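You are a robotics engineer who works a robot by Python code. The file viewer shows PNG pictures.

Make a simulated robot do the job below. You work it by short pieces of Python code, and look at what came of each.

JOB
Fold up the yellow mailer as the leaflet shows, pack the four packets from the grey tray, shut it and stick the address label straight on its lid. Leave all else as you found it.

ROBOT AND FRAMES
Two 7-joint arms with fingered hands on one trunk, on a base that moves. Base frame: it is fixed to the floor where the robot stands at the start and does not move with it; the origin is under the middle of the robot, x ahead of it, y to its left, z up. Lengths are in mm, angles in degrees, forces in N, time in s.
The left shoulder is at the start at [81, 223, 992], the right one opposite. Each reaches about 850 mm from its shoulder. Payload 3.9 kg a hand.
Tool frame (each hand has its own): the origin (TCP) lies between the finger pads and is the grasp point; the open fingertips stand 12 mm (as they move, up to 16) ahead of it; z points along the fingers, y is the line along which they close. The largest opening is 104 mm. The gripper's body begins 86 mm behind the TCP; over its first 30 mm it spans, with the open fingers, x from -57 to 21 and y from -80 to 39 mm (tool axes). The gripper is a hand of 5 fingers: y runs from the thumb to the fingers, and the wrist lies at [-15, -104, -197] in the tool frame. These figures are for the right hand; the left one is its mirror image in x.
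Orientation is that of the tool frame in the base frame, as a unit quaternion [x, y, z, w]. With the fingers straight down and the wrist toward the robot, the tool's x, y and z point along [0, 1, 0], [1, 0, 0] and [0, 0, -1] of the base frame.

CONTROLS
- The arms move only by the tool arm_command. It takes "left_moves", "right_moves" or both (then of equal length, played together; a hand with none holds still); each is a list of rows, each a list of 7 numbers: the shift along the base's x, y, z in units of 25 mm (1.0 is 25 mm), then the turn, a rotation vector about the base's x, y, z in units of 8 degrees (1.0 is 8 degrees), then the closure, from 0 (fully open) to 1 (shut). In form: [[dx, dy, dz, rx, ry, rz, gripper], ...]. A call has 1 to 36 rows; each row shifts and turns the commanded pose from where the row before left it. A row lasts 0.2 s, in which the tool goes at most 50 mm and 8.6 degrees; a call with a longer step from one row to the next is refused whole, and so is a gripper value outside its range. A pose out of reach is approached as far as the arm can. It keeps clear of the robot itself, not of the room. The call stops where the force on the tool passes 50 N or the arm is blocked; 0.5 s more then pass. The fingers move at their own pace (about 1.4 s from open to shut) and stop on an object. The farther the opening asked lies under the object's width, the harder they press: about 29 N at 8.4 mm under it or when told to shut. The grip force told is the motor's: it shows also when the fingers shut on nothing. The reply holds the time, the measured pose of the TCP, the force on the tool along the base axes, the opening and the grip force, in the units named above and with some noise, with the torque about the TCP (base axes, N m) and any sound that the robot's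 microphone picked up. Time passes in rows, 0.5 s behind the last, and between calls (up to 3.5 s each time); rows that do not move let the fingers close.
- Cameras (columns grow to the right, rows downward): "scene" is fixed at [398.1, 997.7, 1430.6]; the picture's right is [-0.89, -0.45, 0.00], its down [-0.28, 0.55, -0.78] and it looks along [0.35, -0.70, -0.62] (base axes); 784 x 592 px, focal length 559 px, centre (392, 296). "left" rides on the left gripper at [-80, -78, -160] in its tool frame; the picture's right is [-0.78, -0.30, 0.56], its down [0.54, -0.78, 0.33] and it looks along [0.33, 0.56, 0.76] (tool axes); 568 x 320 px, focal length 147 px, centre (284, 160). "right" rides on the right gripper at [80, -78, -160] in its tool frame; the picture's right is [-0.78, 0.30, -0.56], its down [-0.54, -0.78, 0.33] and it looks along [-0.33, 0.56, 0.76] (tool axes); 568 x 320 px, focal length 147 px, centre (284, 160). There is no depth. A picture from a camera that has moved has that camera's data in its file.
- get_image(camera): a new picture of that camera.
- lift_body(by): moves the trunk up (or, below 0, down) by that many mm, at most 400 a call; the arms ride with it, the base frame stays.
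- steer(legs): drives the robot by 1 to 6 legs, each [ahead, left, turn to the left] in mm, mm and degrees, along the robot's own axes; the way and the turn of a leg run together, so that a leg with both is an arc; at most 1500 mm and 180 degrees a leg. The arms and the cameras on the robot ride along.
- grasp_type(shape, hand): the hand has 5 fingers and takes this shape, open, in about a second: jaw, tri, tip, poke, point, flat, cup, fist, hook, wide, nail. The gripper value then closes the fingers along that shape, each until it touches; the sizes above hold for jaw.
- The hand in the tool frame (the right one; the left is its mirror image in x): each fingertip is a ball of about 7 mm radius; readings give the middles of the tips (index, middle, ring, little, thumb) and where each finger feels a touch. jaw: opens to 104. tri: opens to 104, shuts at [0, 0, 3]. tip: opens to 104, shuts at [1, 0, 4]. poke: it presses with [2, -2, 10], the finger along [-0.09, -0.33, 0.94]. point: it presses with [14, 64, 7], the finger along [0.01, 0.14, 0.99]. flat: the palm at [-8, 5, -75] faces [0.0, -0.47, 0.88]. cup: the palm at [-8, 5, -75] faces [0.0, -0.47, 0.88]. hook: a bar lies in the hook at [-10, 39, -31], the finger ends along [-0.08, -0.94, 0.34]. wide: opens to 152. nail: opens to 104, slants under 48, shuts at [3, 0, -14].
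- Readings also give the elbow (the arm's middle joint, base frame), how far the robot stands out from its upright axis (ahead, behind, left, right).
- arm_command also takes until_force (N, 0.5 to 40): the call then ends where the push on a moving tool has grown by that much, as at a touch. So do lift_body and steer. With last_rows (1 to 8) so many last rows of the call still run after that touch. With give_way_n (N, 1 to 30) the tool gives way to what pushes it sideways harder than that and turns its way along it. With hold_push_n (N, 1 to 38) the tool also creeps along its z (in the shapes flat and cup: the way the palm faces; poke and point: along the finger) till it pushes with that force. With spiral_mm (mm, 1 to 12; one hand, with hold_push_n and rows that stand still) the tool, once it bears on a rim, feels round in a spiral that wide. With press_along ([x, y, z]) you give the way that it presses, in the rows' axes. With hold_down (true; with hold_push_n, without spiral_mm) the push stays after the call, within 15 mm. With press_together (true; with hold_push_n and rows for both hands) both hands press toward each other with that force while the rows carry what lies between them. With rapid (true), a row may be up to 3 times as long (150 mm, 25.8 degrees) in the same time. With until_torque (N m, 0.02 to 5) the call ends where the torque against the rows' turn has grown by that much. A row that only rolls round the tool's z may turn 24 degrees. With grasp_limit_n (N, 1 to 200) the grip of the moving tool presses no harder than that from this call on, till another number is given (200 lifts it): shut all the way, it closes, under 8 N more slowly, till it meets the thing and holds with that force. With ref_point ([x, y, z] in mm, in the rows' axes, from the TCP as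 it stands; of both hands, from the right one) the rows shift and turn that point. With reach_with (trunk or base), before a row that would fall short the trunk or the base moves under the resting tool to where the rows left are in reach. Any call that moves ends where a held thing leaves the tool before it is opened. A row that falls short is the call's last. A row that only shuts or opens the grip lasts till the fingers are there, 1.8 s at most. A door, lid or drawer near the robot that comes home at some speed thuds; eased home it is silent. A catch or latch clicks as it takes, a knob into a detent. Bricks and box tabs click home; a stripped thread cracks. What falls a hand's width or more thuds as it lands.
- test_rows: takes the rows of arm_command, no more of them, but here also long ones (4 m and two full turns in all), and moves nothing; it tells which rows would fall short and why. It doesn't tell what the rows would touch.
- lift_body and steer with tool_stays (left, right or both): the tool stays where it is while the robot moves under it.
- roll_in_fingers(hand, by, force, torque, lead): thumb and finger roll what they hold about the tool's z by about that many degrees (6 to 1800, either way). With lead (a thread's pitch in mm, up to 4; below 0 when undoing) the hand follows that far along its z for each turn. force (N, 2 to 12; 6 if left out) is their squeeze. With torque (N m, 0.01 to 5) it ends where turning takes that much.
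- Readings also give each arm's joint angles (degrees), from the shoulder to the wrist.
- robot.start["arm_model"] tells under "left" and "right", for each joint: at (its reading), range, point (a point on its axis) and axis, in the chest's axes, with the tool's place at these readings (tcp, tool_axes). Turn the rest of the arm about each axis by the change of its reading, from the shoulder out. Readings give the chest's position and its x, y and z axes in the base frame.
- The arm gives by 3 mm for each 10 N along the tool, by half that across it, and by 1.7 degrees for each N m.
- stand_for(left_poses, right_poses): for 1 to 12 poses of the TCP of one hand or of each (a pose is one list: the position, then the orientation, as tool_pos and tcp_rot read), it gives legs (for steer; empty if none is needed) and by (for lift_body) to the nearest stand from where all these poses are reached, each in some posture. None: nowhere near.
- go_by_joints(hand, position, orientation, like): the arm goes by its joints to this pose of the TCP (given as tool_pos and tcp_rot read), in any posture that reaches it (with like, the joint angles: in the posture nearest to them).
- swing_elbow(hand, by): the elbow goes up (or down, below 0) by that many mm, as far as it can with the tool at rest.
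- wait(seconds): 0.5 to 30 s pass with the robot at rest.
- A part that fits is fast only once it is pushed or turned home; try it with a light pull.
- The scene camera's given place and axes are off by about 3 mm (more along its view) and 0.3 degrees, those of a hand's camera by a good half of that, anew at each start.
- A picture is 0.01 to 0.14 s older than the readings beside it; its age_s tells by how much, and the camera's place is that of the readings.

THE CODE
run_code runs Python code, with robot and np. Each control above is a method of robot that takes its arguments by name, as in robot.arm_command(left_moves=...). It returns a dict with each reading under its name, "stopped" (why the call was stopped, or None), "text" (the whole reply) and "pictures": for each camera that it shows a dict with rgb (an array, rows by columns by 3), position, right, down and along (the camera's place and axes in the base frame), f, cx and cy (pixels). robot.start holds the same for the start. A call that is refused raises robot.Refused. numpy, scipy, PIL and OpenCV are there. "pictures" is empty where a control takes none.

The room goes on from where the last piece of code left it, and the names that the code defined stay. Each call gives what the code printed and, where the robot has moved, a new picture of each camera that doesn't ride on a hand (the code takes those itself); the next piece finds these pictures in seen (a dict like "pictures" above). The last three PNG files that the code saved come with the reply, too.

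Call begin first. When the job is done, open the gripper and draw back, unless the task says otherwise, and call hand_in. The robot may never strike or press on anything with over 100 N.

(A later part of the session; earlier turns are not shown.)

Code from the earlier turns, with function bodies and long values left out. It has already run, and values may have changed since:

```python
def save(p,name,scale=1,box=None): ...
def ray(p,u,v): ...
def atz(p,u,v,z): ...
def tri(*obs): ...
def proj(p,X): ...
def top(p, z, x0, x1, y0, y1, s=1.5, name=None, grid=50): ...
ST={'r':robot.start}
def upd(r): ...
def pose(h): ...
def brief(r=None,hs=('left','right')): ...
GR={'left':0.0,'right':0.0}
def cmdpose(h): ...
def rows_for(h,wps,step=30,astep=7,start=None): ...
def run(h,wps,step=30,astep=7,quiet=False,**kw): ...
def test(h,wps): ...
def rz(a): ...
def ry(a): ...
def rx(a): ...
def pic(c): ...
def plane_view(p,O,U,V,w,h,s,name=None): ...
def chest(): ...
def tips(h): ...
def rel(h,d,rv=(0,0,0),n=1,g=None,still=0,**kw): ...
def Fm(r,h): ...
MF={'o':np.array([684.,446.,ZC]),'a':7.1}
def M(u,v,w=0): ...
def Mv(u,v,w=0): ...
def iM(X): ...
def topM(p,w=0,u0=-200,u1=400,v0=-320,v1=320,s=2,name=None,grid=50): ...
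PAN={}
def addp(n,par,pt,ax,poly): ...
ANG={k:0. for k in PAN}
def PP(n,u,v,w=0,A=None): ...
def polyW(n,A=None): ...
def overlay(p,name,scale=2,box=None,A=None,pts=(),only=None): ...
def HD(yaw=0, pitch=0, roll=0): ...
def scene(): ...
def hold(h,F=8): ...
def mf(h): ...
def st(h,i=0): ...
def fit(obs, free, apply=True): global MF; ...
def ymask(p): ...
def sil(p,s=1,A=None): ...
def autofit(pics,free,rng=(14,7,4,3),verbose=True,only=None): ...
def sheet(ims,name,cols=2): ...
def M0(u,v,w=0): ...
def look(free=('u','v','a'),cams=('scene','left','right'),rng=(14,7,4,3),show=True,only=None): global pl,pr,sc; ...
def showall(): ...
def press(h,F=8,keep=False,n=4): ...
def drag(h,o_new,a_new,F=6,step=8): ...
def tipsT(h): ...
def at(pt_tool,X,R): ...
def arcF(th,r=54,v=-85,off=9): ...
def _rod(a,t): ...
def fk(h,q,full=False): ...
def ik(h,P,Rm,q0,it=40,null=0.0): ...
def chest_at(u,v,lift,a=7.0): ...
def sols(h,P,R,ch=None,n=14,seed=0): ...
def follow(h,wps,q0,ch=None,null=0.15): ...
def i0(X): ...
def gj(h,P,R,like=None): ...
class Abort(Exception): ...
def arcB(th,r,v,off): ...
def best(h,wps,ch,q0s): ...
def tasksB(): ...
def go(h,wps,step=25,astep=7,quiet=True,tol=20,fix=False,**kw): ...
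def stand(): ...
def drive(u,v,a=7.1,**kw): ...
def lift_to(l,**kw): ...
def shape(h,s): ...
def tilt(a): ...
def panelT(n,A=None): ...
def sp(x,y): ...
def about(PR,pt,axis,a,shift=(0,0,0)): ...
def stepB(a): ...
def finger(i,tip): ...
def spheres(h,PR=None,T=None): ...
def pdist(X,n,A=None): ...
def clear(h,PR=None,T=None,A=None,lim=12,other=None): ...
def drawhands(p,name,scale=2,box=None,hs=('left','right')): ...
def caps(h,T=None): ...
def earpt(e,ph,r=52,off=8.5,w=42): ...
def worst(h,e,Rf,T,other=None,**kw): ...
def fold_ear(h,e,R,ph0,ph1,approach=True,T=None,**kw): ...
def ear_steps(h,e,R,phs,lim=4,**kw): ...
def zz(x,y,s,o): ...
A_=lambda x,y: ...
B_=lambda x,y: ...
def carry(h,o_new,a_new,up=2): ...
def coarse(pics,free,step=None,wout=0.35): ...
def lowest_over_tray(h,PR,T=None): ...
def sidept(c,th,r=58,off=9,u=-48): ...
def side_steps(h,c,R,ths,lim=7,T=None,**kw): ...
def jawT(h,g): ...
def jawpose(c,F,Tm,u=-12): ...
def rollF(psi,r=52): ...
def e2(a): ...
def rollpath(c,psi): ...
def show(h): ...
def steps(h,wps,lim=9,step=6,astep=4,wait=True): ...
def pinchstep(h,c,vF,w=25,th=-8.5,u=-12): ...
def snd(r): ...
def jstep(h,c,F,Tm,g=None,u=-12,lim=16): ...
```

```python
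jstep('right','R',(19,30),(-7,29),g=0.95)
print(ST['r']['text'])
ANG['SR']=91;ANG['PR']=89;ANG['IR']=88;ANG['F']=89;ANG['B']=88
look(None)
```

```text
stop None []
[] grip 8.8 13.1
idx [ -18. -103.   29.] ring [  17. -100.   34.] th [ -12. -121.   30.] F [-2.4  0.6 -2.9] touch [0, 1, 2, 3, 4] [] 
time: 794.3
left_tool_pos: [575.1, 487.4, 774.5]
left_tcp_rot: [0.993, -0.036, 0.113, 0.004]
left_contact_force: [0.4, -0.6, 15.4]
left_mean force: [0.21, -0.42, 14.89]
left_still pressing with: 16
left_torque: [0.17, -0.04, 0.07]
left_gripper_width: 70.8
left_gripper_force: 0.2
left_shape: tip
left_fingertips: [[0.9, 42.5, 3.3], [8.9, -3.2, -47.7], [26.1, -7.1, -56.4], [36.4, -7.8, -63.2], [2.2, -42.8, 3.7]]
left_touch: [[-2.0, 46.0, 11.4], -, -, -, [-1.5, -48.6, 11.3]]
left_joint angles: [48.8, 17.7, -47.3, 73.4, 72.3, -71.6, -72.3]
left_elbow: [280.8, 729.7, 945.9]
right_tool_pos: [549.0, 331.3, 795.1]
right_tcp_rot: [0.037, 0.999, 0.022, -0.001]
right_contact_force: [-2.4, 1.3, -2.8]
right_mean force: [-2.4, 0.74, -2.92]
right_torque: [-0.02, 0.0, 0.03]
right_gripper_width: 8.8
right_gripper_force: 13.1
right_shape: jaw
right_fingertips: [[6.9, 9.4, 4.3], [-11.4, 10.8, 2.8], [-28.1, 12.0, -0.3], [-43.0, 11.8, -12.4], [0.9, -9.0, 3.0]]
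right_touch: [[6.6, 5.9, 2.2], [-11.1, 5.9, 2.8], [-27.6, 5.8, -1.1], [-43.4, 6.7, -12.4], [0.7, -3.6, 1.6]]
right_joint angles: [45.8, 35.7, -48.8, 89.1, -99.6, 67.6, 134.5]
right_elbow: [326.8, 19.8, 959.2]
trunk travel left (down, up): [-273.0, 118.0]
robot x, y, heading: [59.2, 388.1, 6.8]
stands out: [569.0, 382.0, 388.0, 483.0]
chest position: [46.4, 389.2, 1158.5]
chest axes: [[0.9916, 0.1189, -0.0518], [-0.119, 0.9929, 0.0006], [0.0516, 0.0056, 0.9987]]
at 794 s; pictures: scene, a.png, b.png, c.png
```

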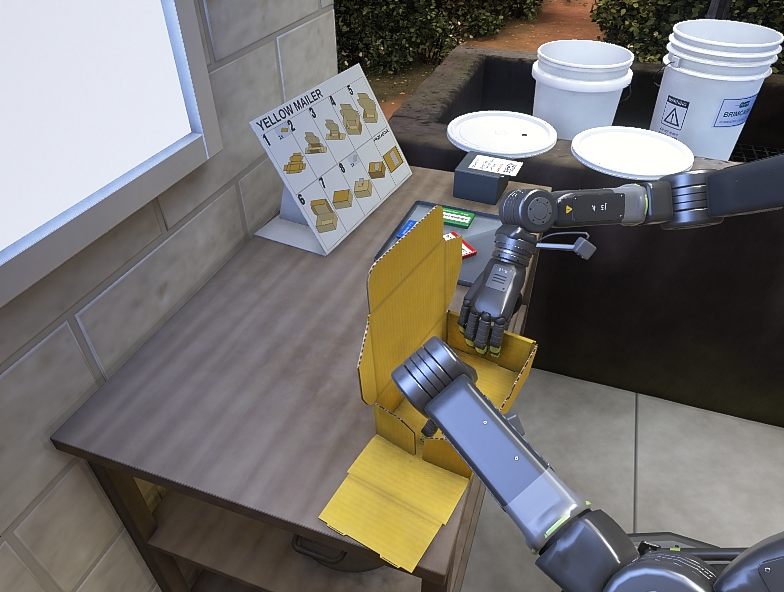

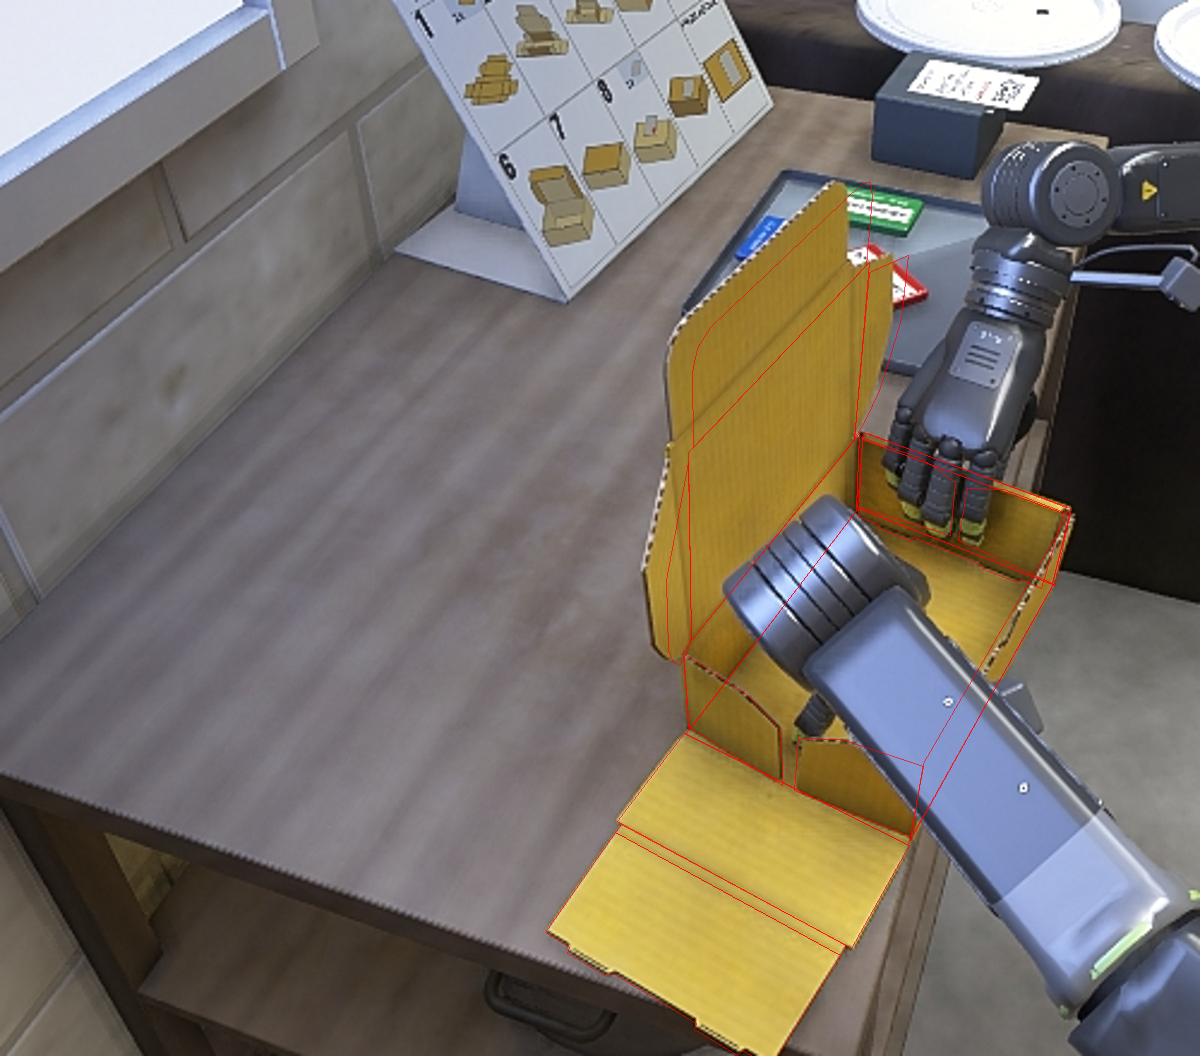

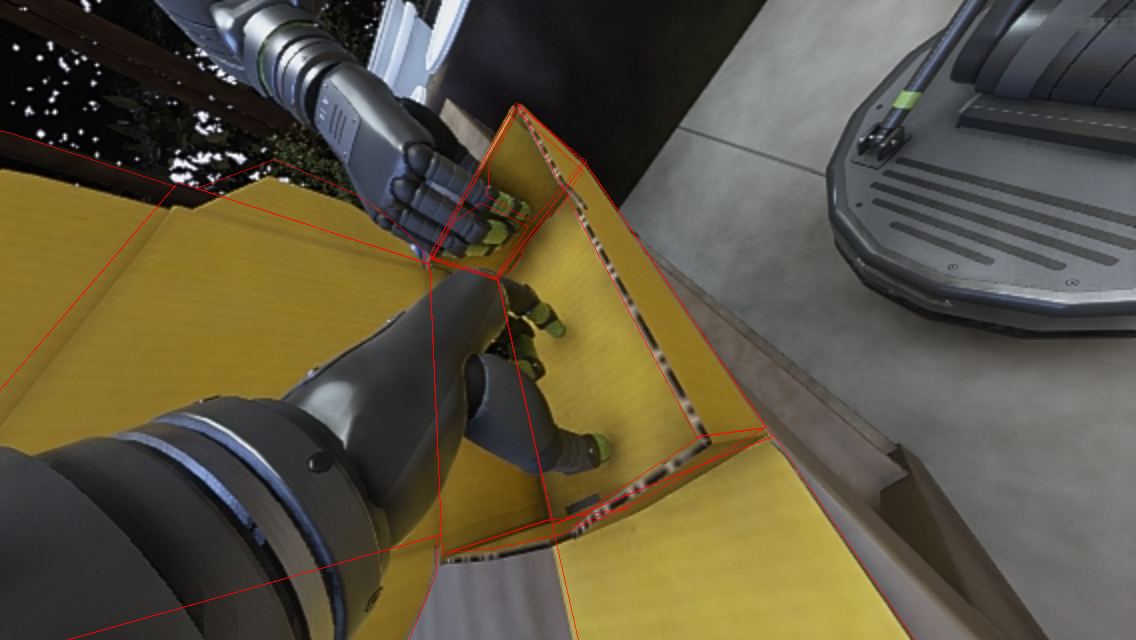

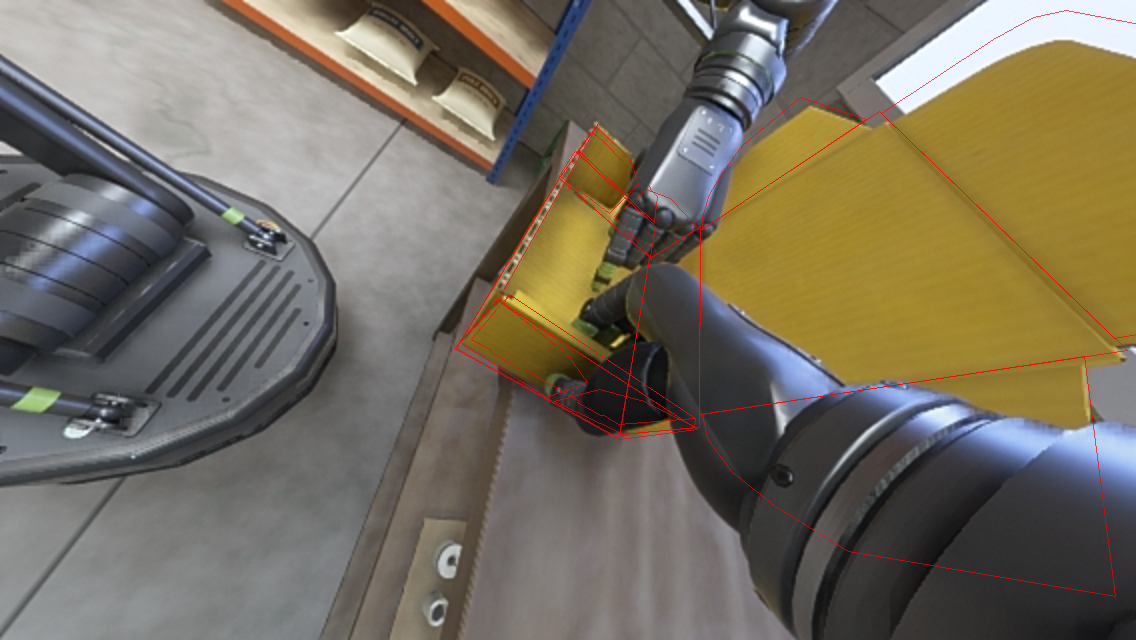

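```python
jstep('right','R',(14,28),(-7,28),g=0.97)
jstep('right','R',(12,26),(-9,26),g=0.97)
```

```text
stop None []
[] grip 6.8 14.3
idx [ -17. -102.   30.] ring [  16. -101.   33.] th [ -12. -120.   31.] F [0.2 4.7 0.6] touch [0, 1, 2, 3, 4] [] 
stop None ['heard: click, click']
[] grip 7.9 16.5
idx [ -17. -102.   28.] ring [  15. -102.   32.] th [ -12. -121.   30.] F [2.3 8.5 4.5] touch [0, 1, 2, 3, 4] []
at 797 s; pictures: scene
```

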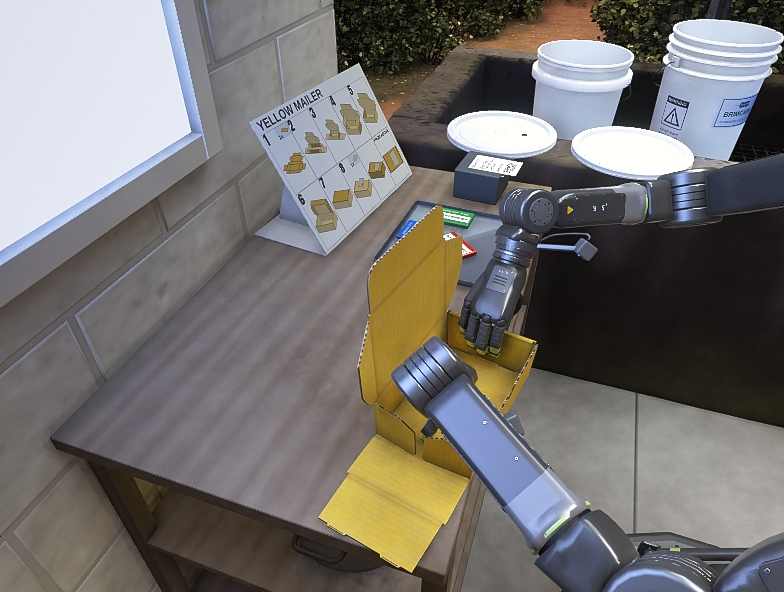

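```python
P,R=pose('right')
run('right',[(P,R,0.97)],step=2,quiet=True)
r=rel('right',(0,0,0),g=0.68,still=3);print(snd(r));show('right')
P,R=pose('right')
go('right',[(P+[0,0,90],R),(M(-60,-200,190),HD(90,15))],step=12)
ANG['SR']=90;ANG['PR']=90;ANG['IR']=90;ANG['F']=89;ANG['B']=88;ANG['lid']=-2;ANG['eFR']=90;ANG['eBR']=90
look(('u','v','a','lid'),cams=('scene','right'))
```

```text
['heard: click, click']
idx [-19. -90.  29.] ring [ 15. -90.  34.] th [ -13. -139.   30.] F [-0.2  0.1 -0.2] touch [] [('heard', 'click, click')] SOUND
fit o [-118.3   11.     0. ] a -4.1 {'lid': -2.3} n 312 med 0.90
at 805 s; pictures: scene, a.png, b.png, c.png
```

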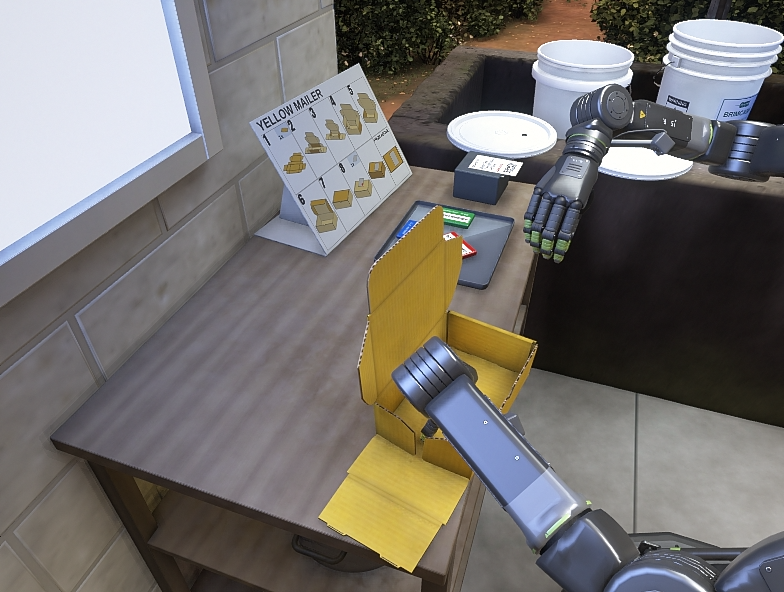

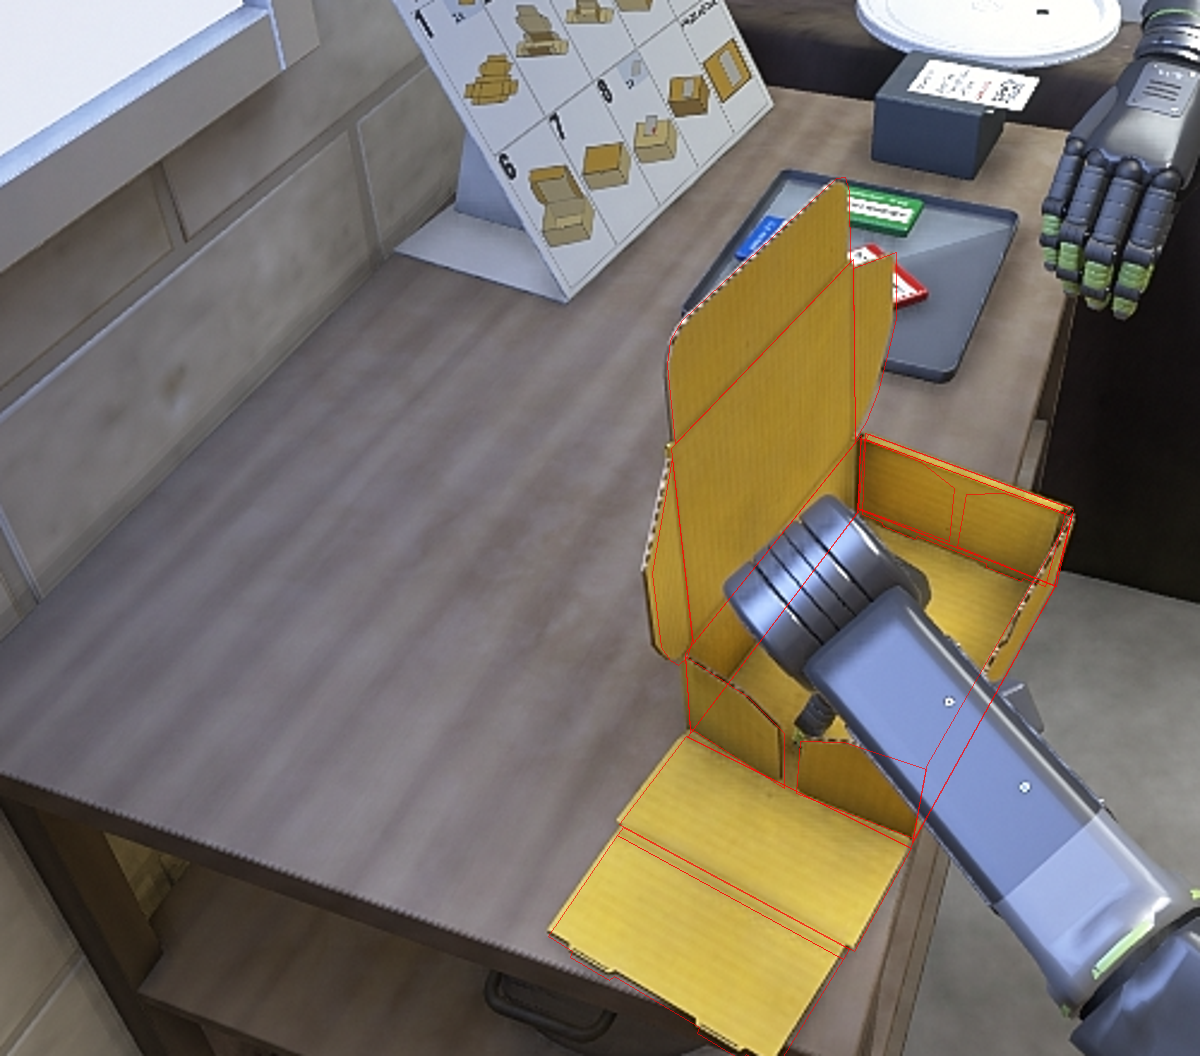

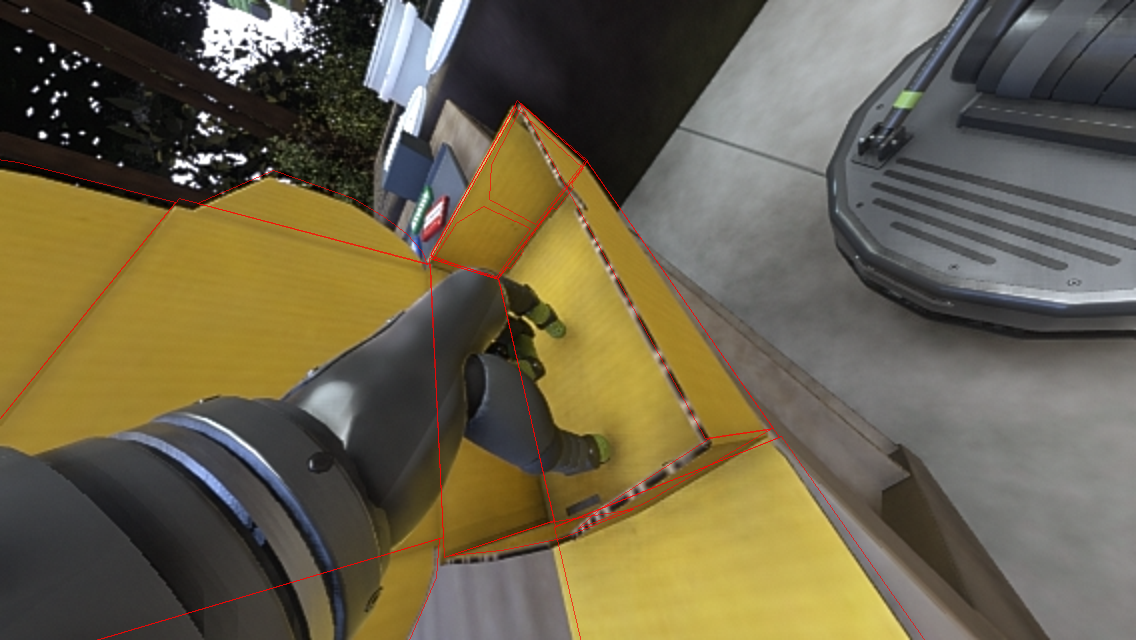

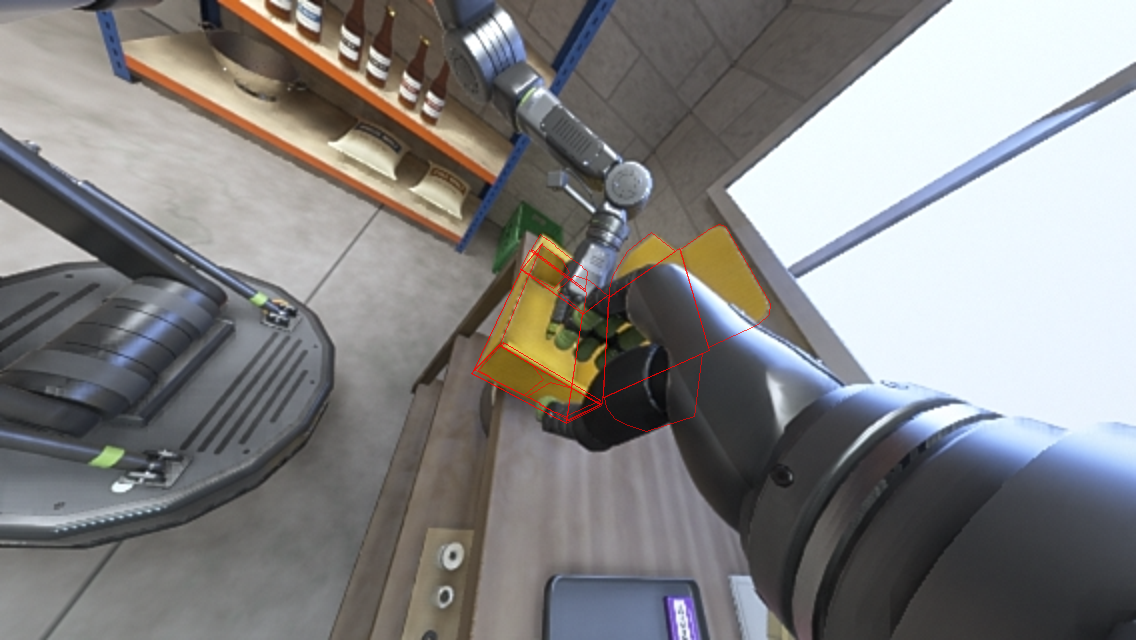

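```python
P,R=pose('left')
go('left',[(P+[0,0,25],R)],step=8,tol=25)
P,R=pose('left')
go('left',[(M(-10,45,130),R),(M(-90,200,230),HD(-70,10))],step=20)
print(ST['r']['left_joint angles'])
look(('u','v','a','lid','DL'),cams=('scene','left','right'))
wp=jawpose('R',(32,42),(-22,42))
print(clear('right',wp[:2],jawT('right',wp[2])),wp[2])
```

```text
[50.1, 44.5, -23.0, 99.1, 96.9, -91.0, -41.5]
fit o [-119.9   10.6    0. ] a -4.5 {'lid': -2.7, 'DL': 16.4} n 552 med 1.15
{} 0.625
at 811 s; pictures: scene, a.png, b.png, c.png
```

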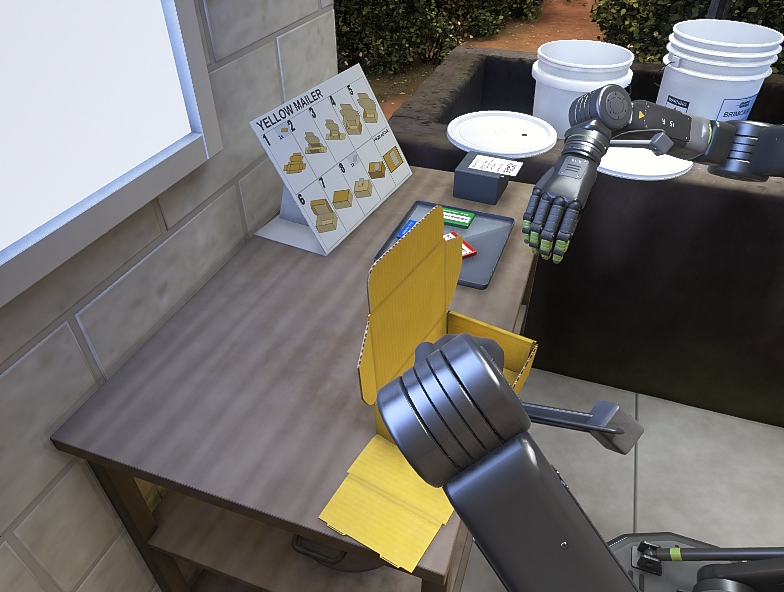

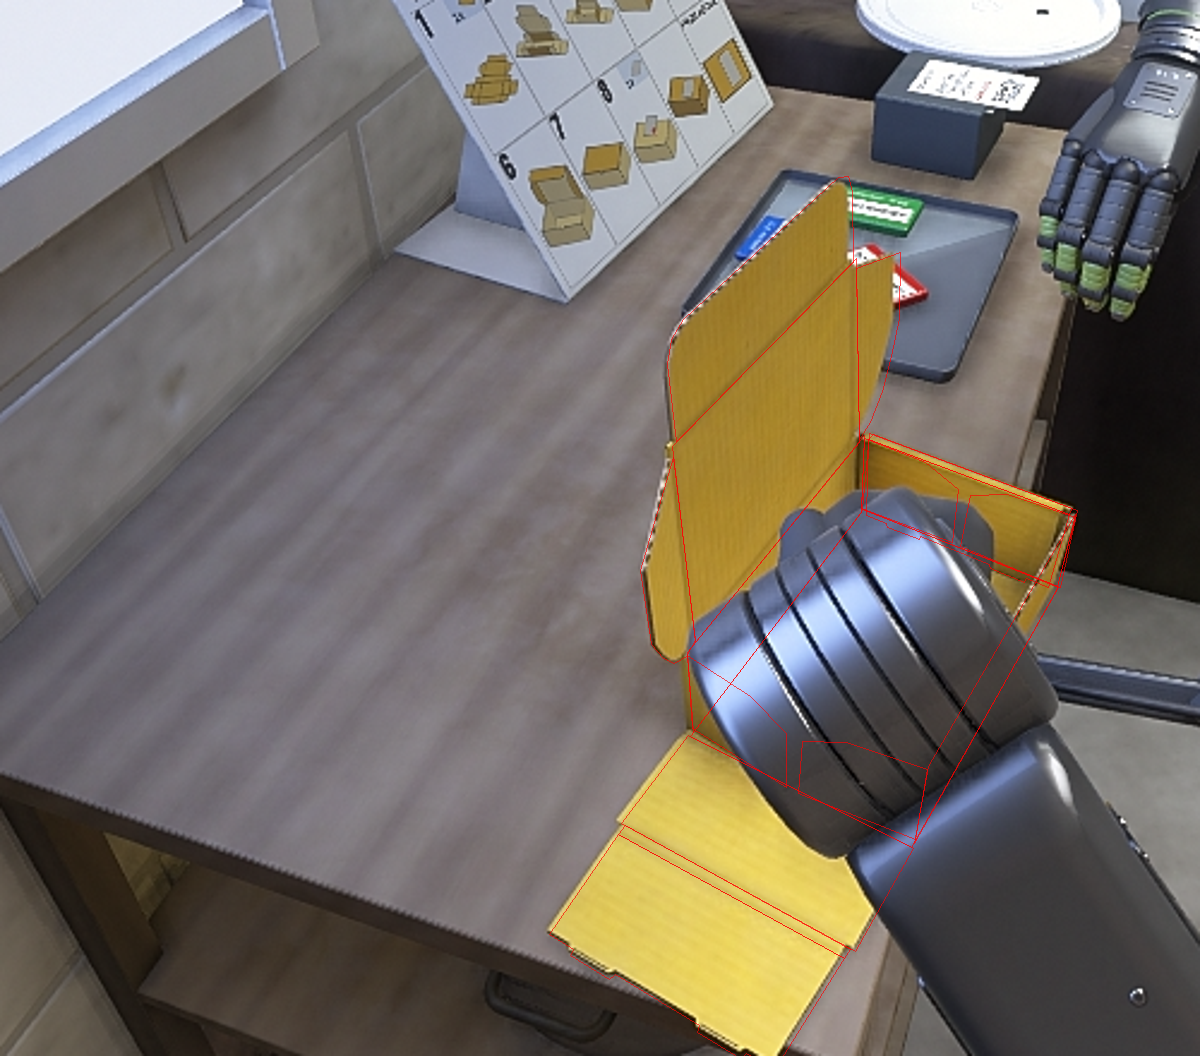

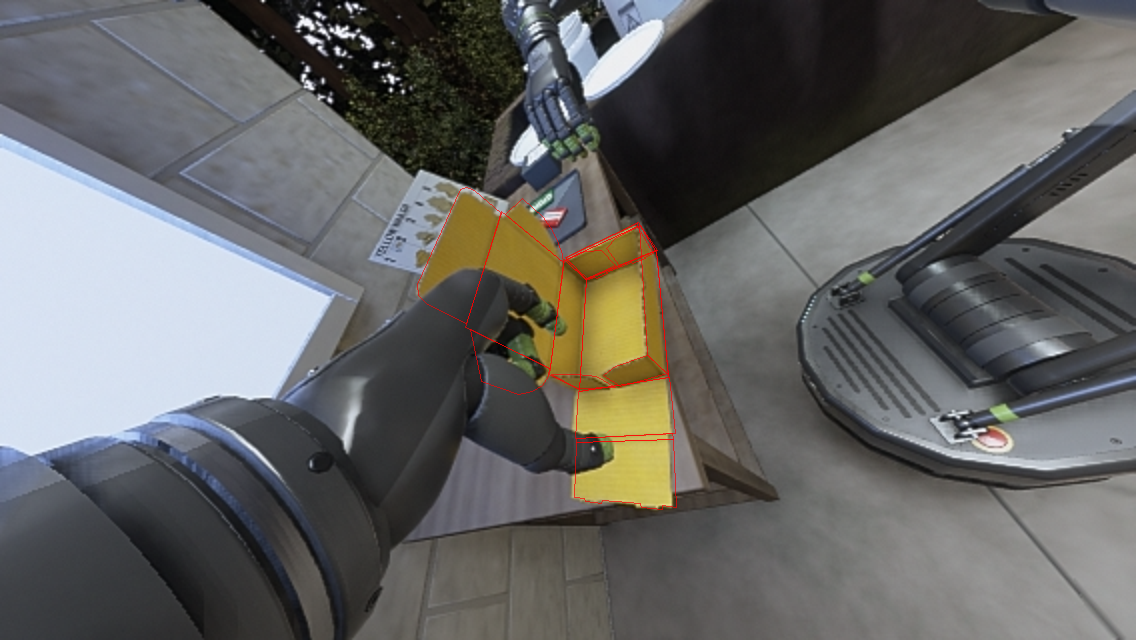

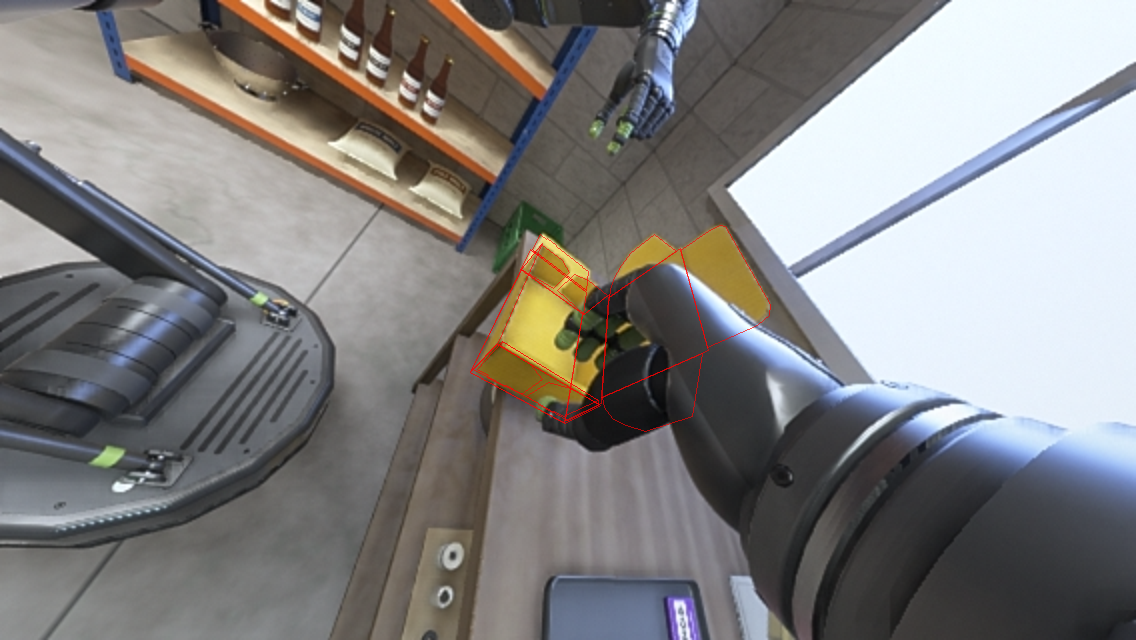

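```python
MF['o']=M0(-117,10,0);MF['a']=-4.3
wp=jawpose('R',(32,42),(-22,42),u=-8)
go('right',[(wp[0]+[0,0,70],wp[1],wp[2]),wp],step=15,fix=True);show('right')
r=rel('right',(0,0,0),g=1.0,still=5,grasp_limit_n=14);print(r['right_gripper_width'],r['right_gripper_force'],snd(r));show('right')
look(('u','v','a'),cams=('scene','left','right'),show=False)
carry('right',M0(-70,40,0),7.1,up=1.5);show('right')
look(('u','v','a'),cams=('scene','left','right'))
```

```text
idx [-15. -86.  44.] ring [ 20. -85.  47.] th [  -8. -138.   44.] F [ 0.6 -0.2 -0.4] touch [] [] 
1.2 14.0 []
idx [ -15. -103.   42.] ring [  19. -103.   47.] th [  -8. -122.   45.] F [ 0.  -0.1  0.2] touch [0, 1, 2, 3, 4] [] 
fit o [-112.5    8.4    0. ] a -7.3 {} n 535 med 1.12
idx [ -15. -102.   42.] ring [  18. -103.   47.] th [  -7. -123.   44.] F [ 0.7 -0.5 -0.1] touch [0, 1, 2, 4] [] 
fit o [-67.5  40.5   0. ] a 5.4 {} n 527 med 0.64
at 820 s; pictures: scene, a.png, b.png, c.png
```

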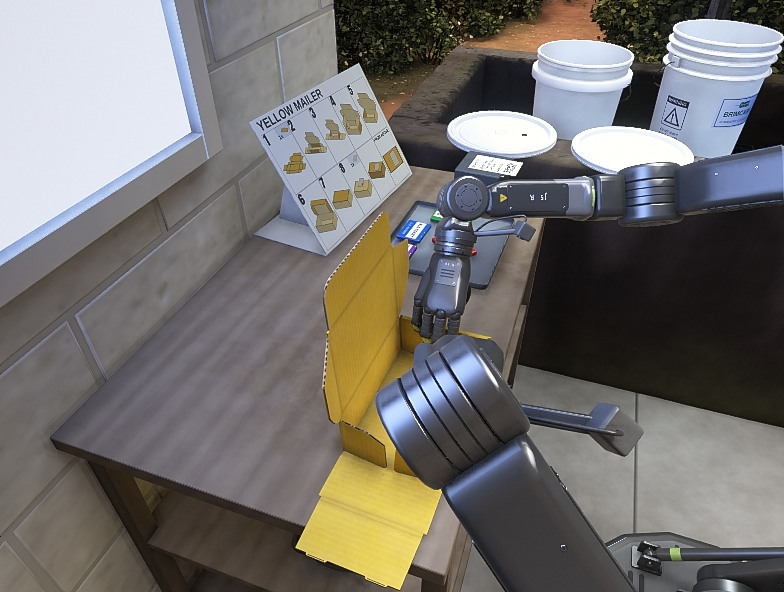

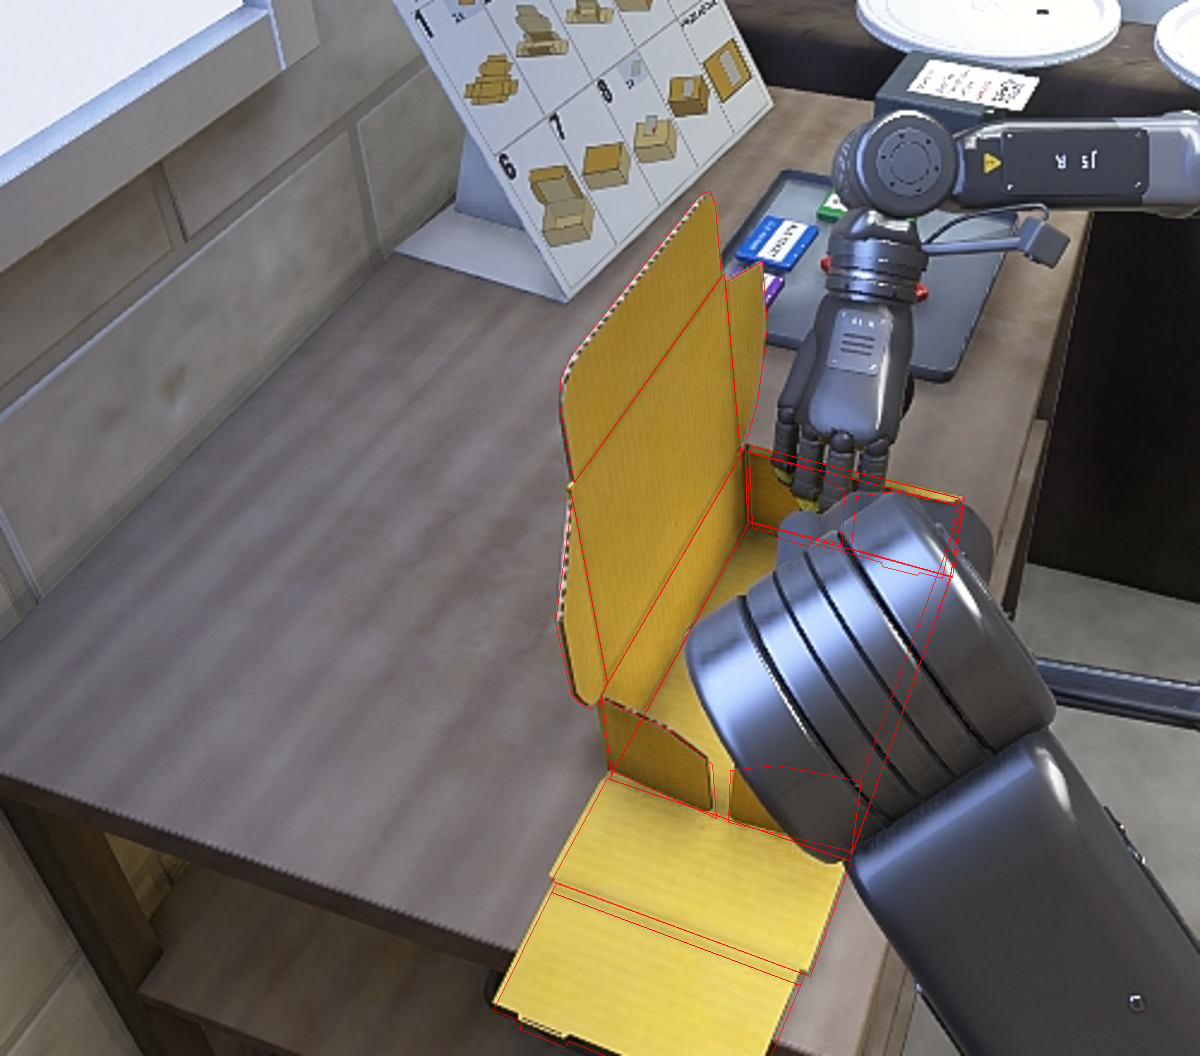

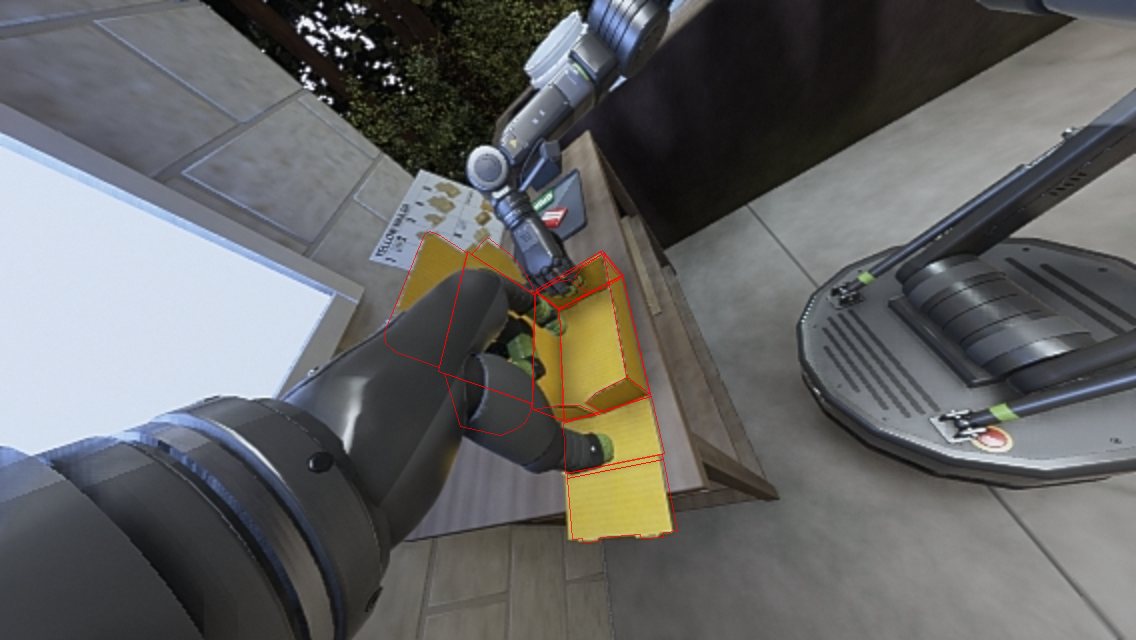

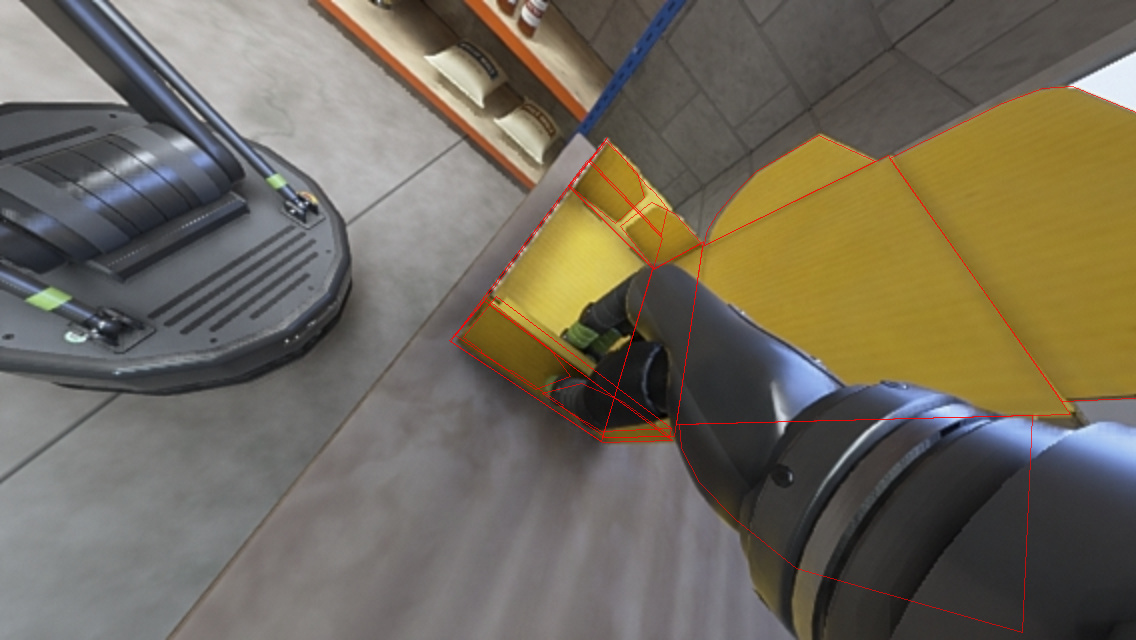

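```python
r=rel('right',(0,0,0),g=0.65,still=4,grasp_limit_n=200);print(snd(r))
P,R=pose('right')
go('right',[(P+[0,0,70],R),(M(-45,-70,150),HD(90,0,-12))],step=15)
shape('right','tip');rel('right',(0,0,0),g=0.3,still=3)
print(tipsT('right').round())
drive(-590,60)
look(('u','v','a'),cams=('scene','left','right'))
PRh=(M(3,-45,35),HD(90,0,-12))
print(clear('right',(M(3,-45,13),PRh[1])),test('right',[(M(0,-45,130),PRh[1]),PRh])[:80],ST['r']['right_joint angles'])
```

```text
[]
[[  1.  43.   4.]
 [ -9.  -4. -47.]
 [-25.  -8. -55.]
 [-37.  -8. -62.]
 [  1. -46.   3.]]
stand (array([-590.4,   65.4]), 7.1, [-273.0, 118.0]) None
fit o [-68.7  39.8   0. ] a 5.0 {} n 555 med 0.82
{'IR:thumb': -2, 'IR:thenar': 0, 'IR:t4': 0, 'base:t4': 2, 'base:t0': 2, 'eFR:thumb': 3, 'PR:thenar': 3, 'table:t4': 3, 'table:t0': 3, 'eFR:t4': 5, 'eBR:thumb': 5, 'eFR:thenar': 6, 'eBR:t4': 7, 'SR:thumb': 7, 'SR:thenar': 8, 'PR:thumb': 8, 'SR:t4': 9} every row is in reach
right fingertips at the last pose, as now bent (base frame [62.2, 27.4, -52.9, 92.0, -103.4, 75.1, 138.4]
at 830 s; pictures: scene, a.png, b.png, c.png
```

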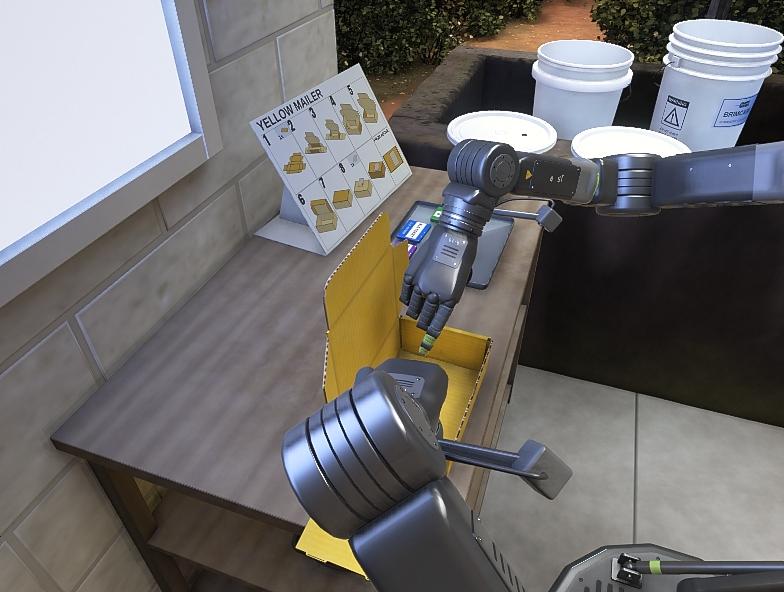

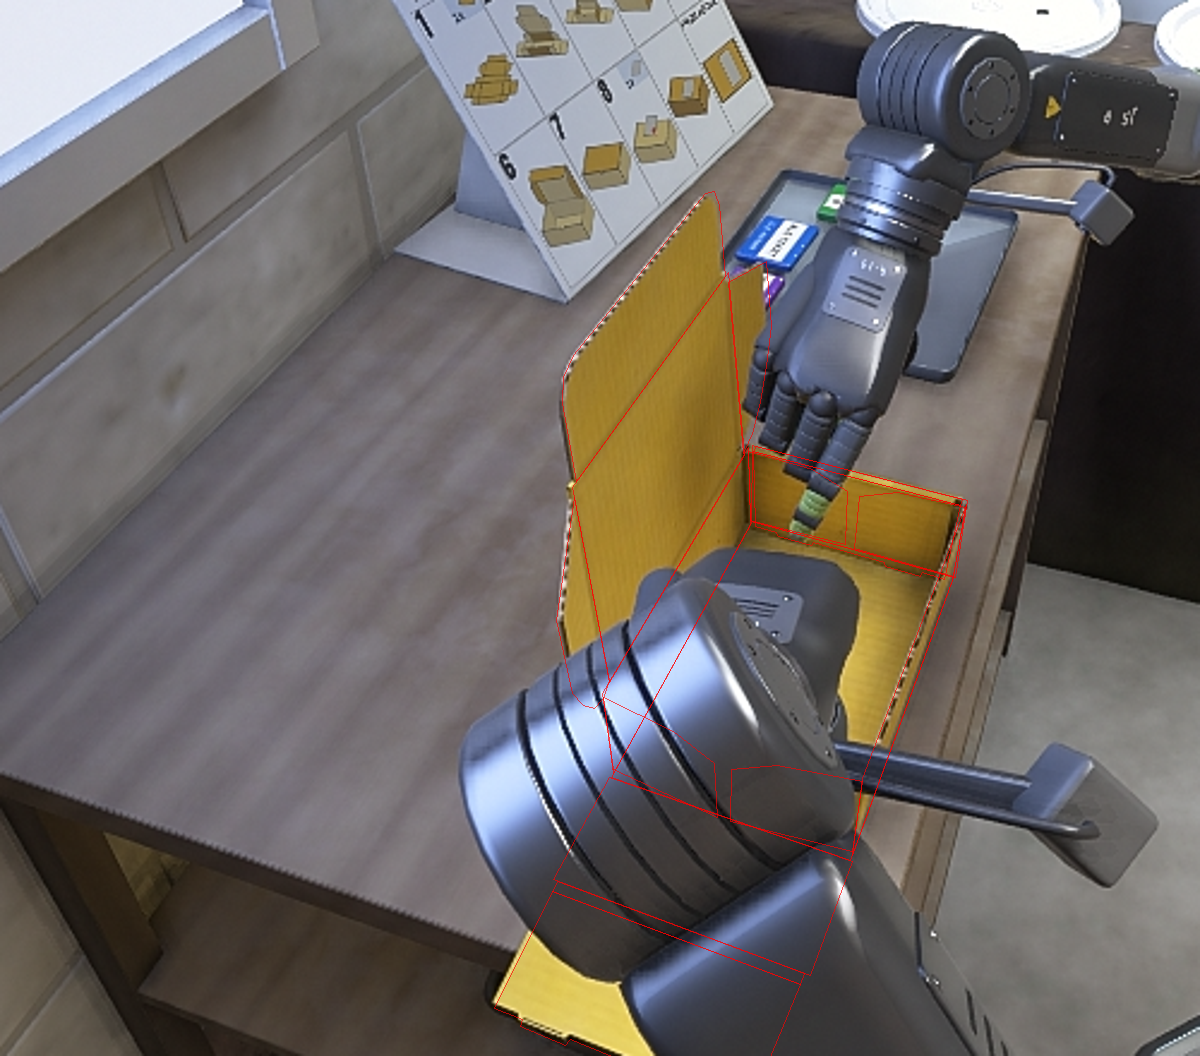

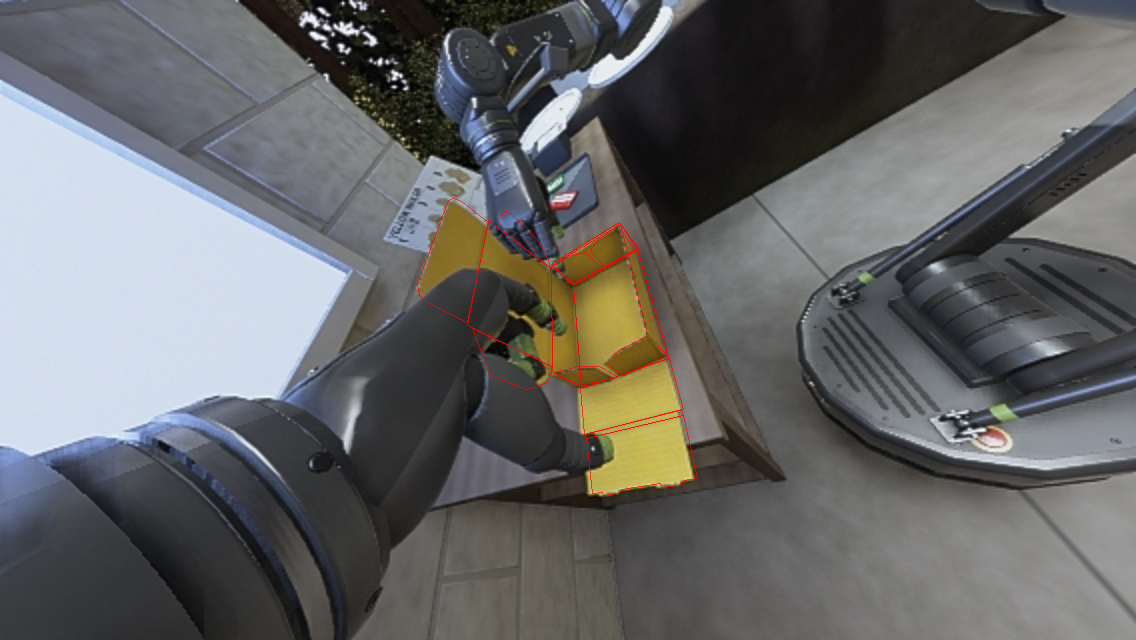

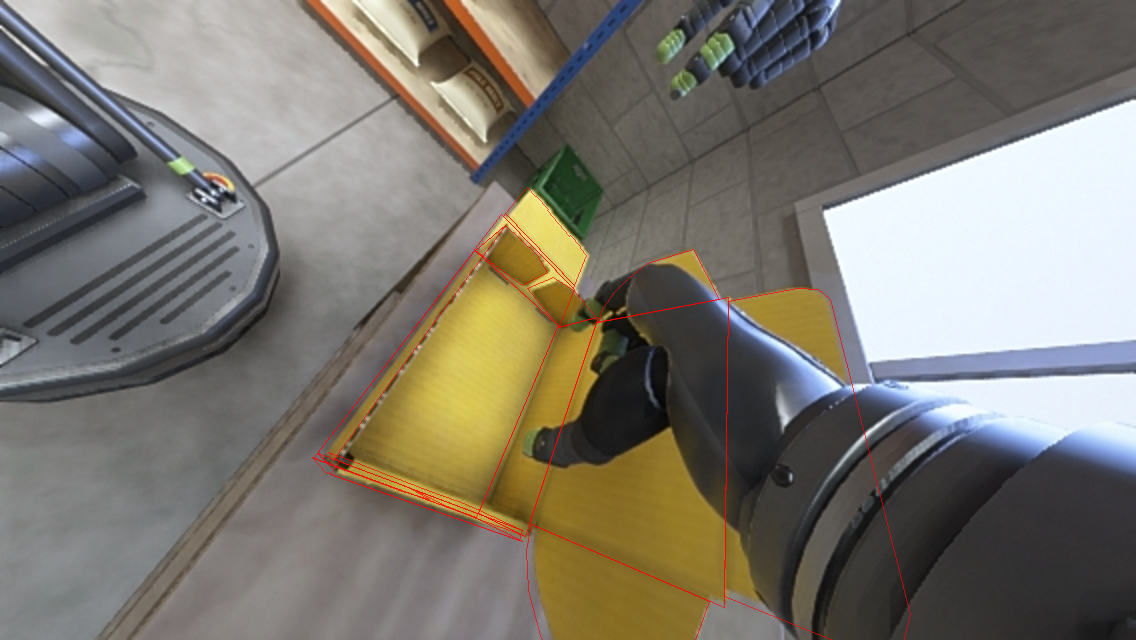

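```python
rel('right',(0,0,0),g=0.42,still=3)
PRh=(M(0,-33,13),HD(90,0,-12))
print(clear('right',PRh))
oth=spheres('right',PRh)
for psi in (0,45,75,90,105,120,150,175):
    wp=rollpath('L',psi);A={'SL':91,'PL':psi/2,'IL':psi/2,'DL':0}
    print(psi,{k:v for k,v in clear('left',wp[:2],jawT('left',wp[2]),A=A,other=oth).items() if not k.startswith('IL')}, {k:v for k,v in clear('right',PRh,A=A,lim=25).items() if k[1]=='L'})
go('right',[(M(0,-33,120),PRh[1]),(M(0,-33,28),PRh[1])],step=15,fix=True);show('right')
press('right',17,keep=True);show('right')
print(PAN['DL'][3],PAN['IL'][3])
```

```text
{'base:t4': 1, 'base:t0': 2, 'table:t4': 2, 'table:t0': 3}
0 {'hands:t0/f0': 113} {}
45 {'hands:t0/f0': 74} {}
75 {'eFL:t4': -1, 'SL:t4': 4, 'PL:t4': 9, 'eBL:t4': 10, 'hands:t0/f0': 49} {}
90 {'eFL:t4': -2, 'SL:t4': 3, 'eBL:t4': 10, 'hands:t0/f0': 40} {}
105 {'eFL:t4': -2, 'SL:t4': 3, 'eBL:t4': 10, 'hands:t0/f0': 34} {'IL:f0': 22}
120 {'eFL:t4': -1, 'SL:t4': 3, 'eBL:t4': 10, 'hands:f1/f0': 28} {}
150 {'eFL:t4': -2, 'SL:t4': 3, 'eBL:t4': 8, 'eFL:thumb': 12, 'hands:f1/f0': 32} {}
175 {'eFL:t4': -2, 'SL:t4': 3, 'eBL:t4': 8, 'SL:t0': 9, 'eFL:thumb': 10, 'SL:thenar': 10, 'SL:t2': 10, 'SL:t1': 11, 'PL:thenar': 11, 'eFL:thenar': 12, 'hands:f1/f0': 38} {}
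idx [ 2.  4. 22.] ring [ 14. -40.  85.] th [  2. -71.  23.] F [-0.  -0.5 -0.5] touch [] [] 
right tip [1.1 5.4 7.8] tcp [  0.5 -31.4  11.8] F [-1.8 -1.6 13.7] touch [[3.1, 39.3, 12.4], None, None, None, [2.7, -43.8, 10.6]] stop  {}
idx [1. 5. 8.] ring [ 13. -39.  71.] th [  2. -71.   8.] F [-1.8 -1.6 13.7] touch [0, 4] [] 
[[148.  105.5   0. ]
 [152.  122.    0. ]
 [166.  141.    0. ]
 [186.  156.    0. ]
 [210.  169.    0. ]
 [262.  169.    0. ]
 [284.  105.5   0. ]] [[-72.  196.    0. ]
 [-69.  265.5   0. ]
 [-53.  265.5   0. ]
 [-52.  269.    0. ]
 [-27.  269.    0. ]
 [-26.  265.5   0. ]
 [ 26.  265.5   0. ]
 [ 27.  269.    0. ]
 [ 52.  269.    0. ]
 [ 53.  265.5   0. ]
 [ 69.  265.5   0. ]
 [ 72.  196.    0. ]]
at 837 s; pictures: scene
```

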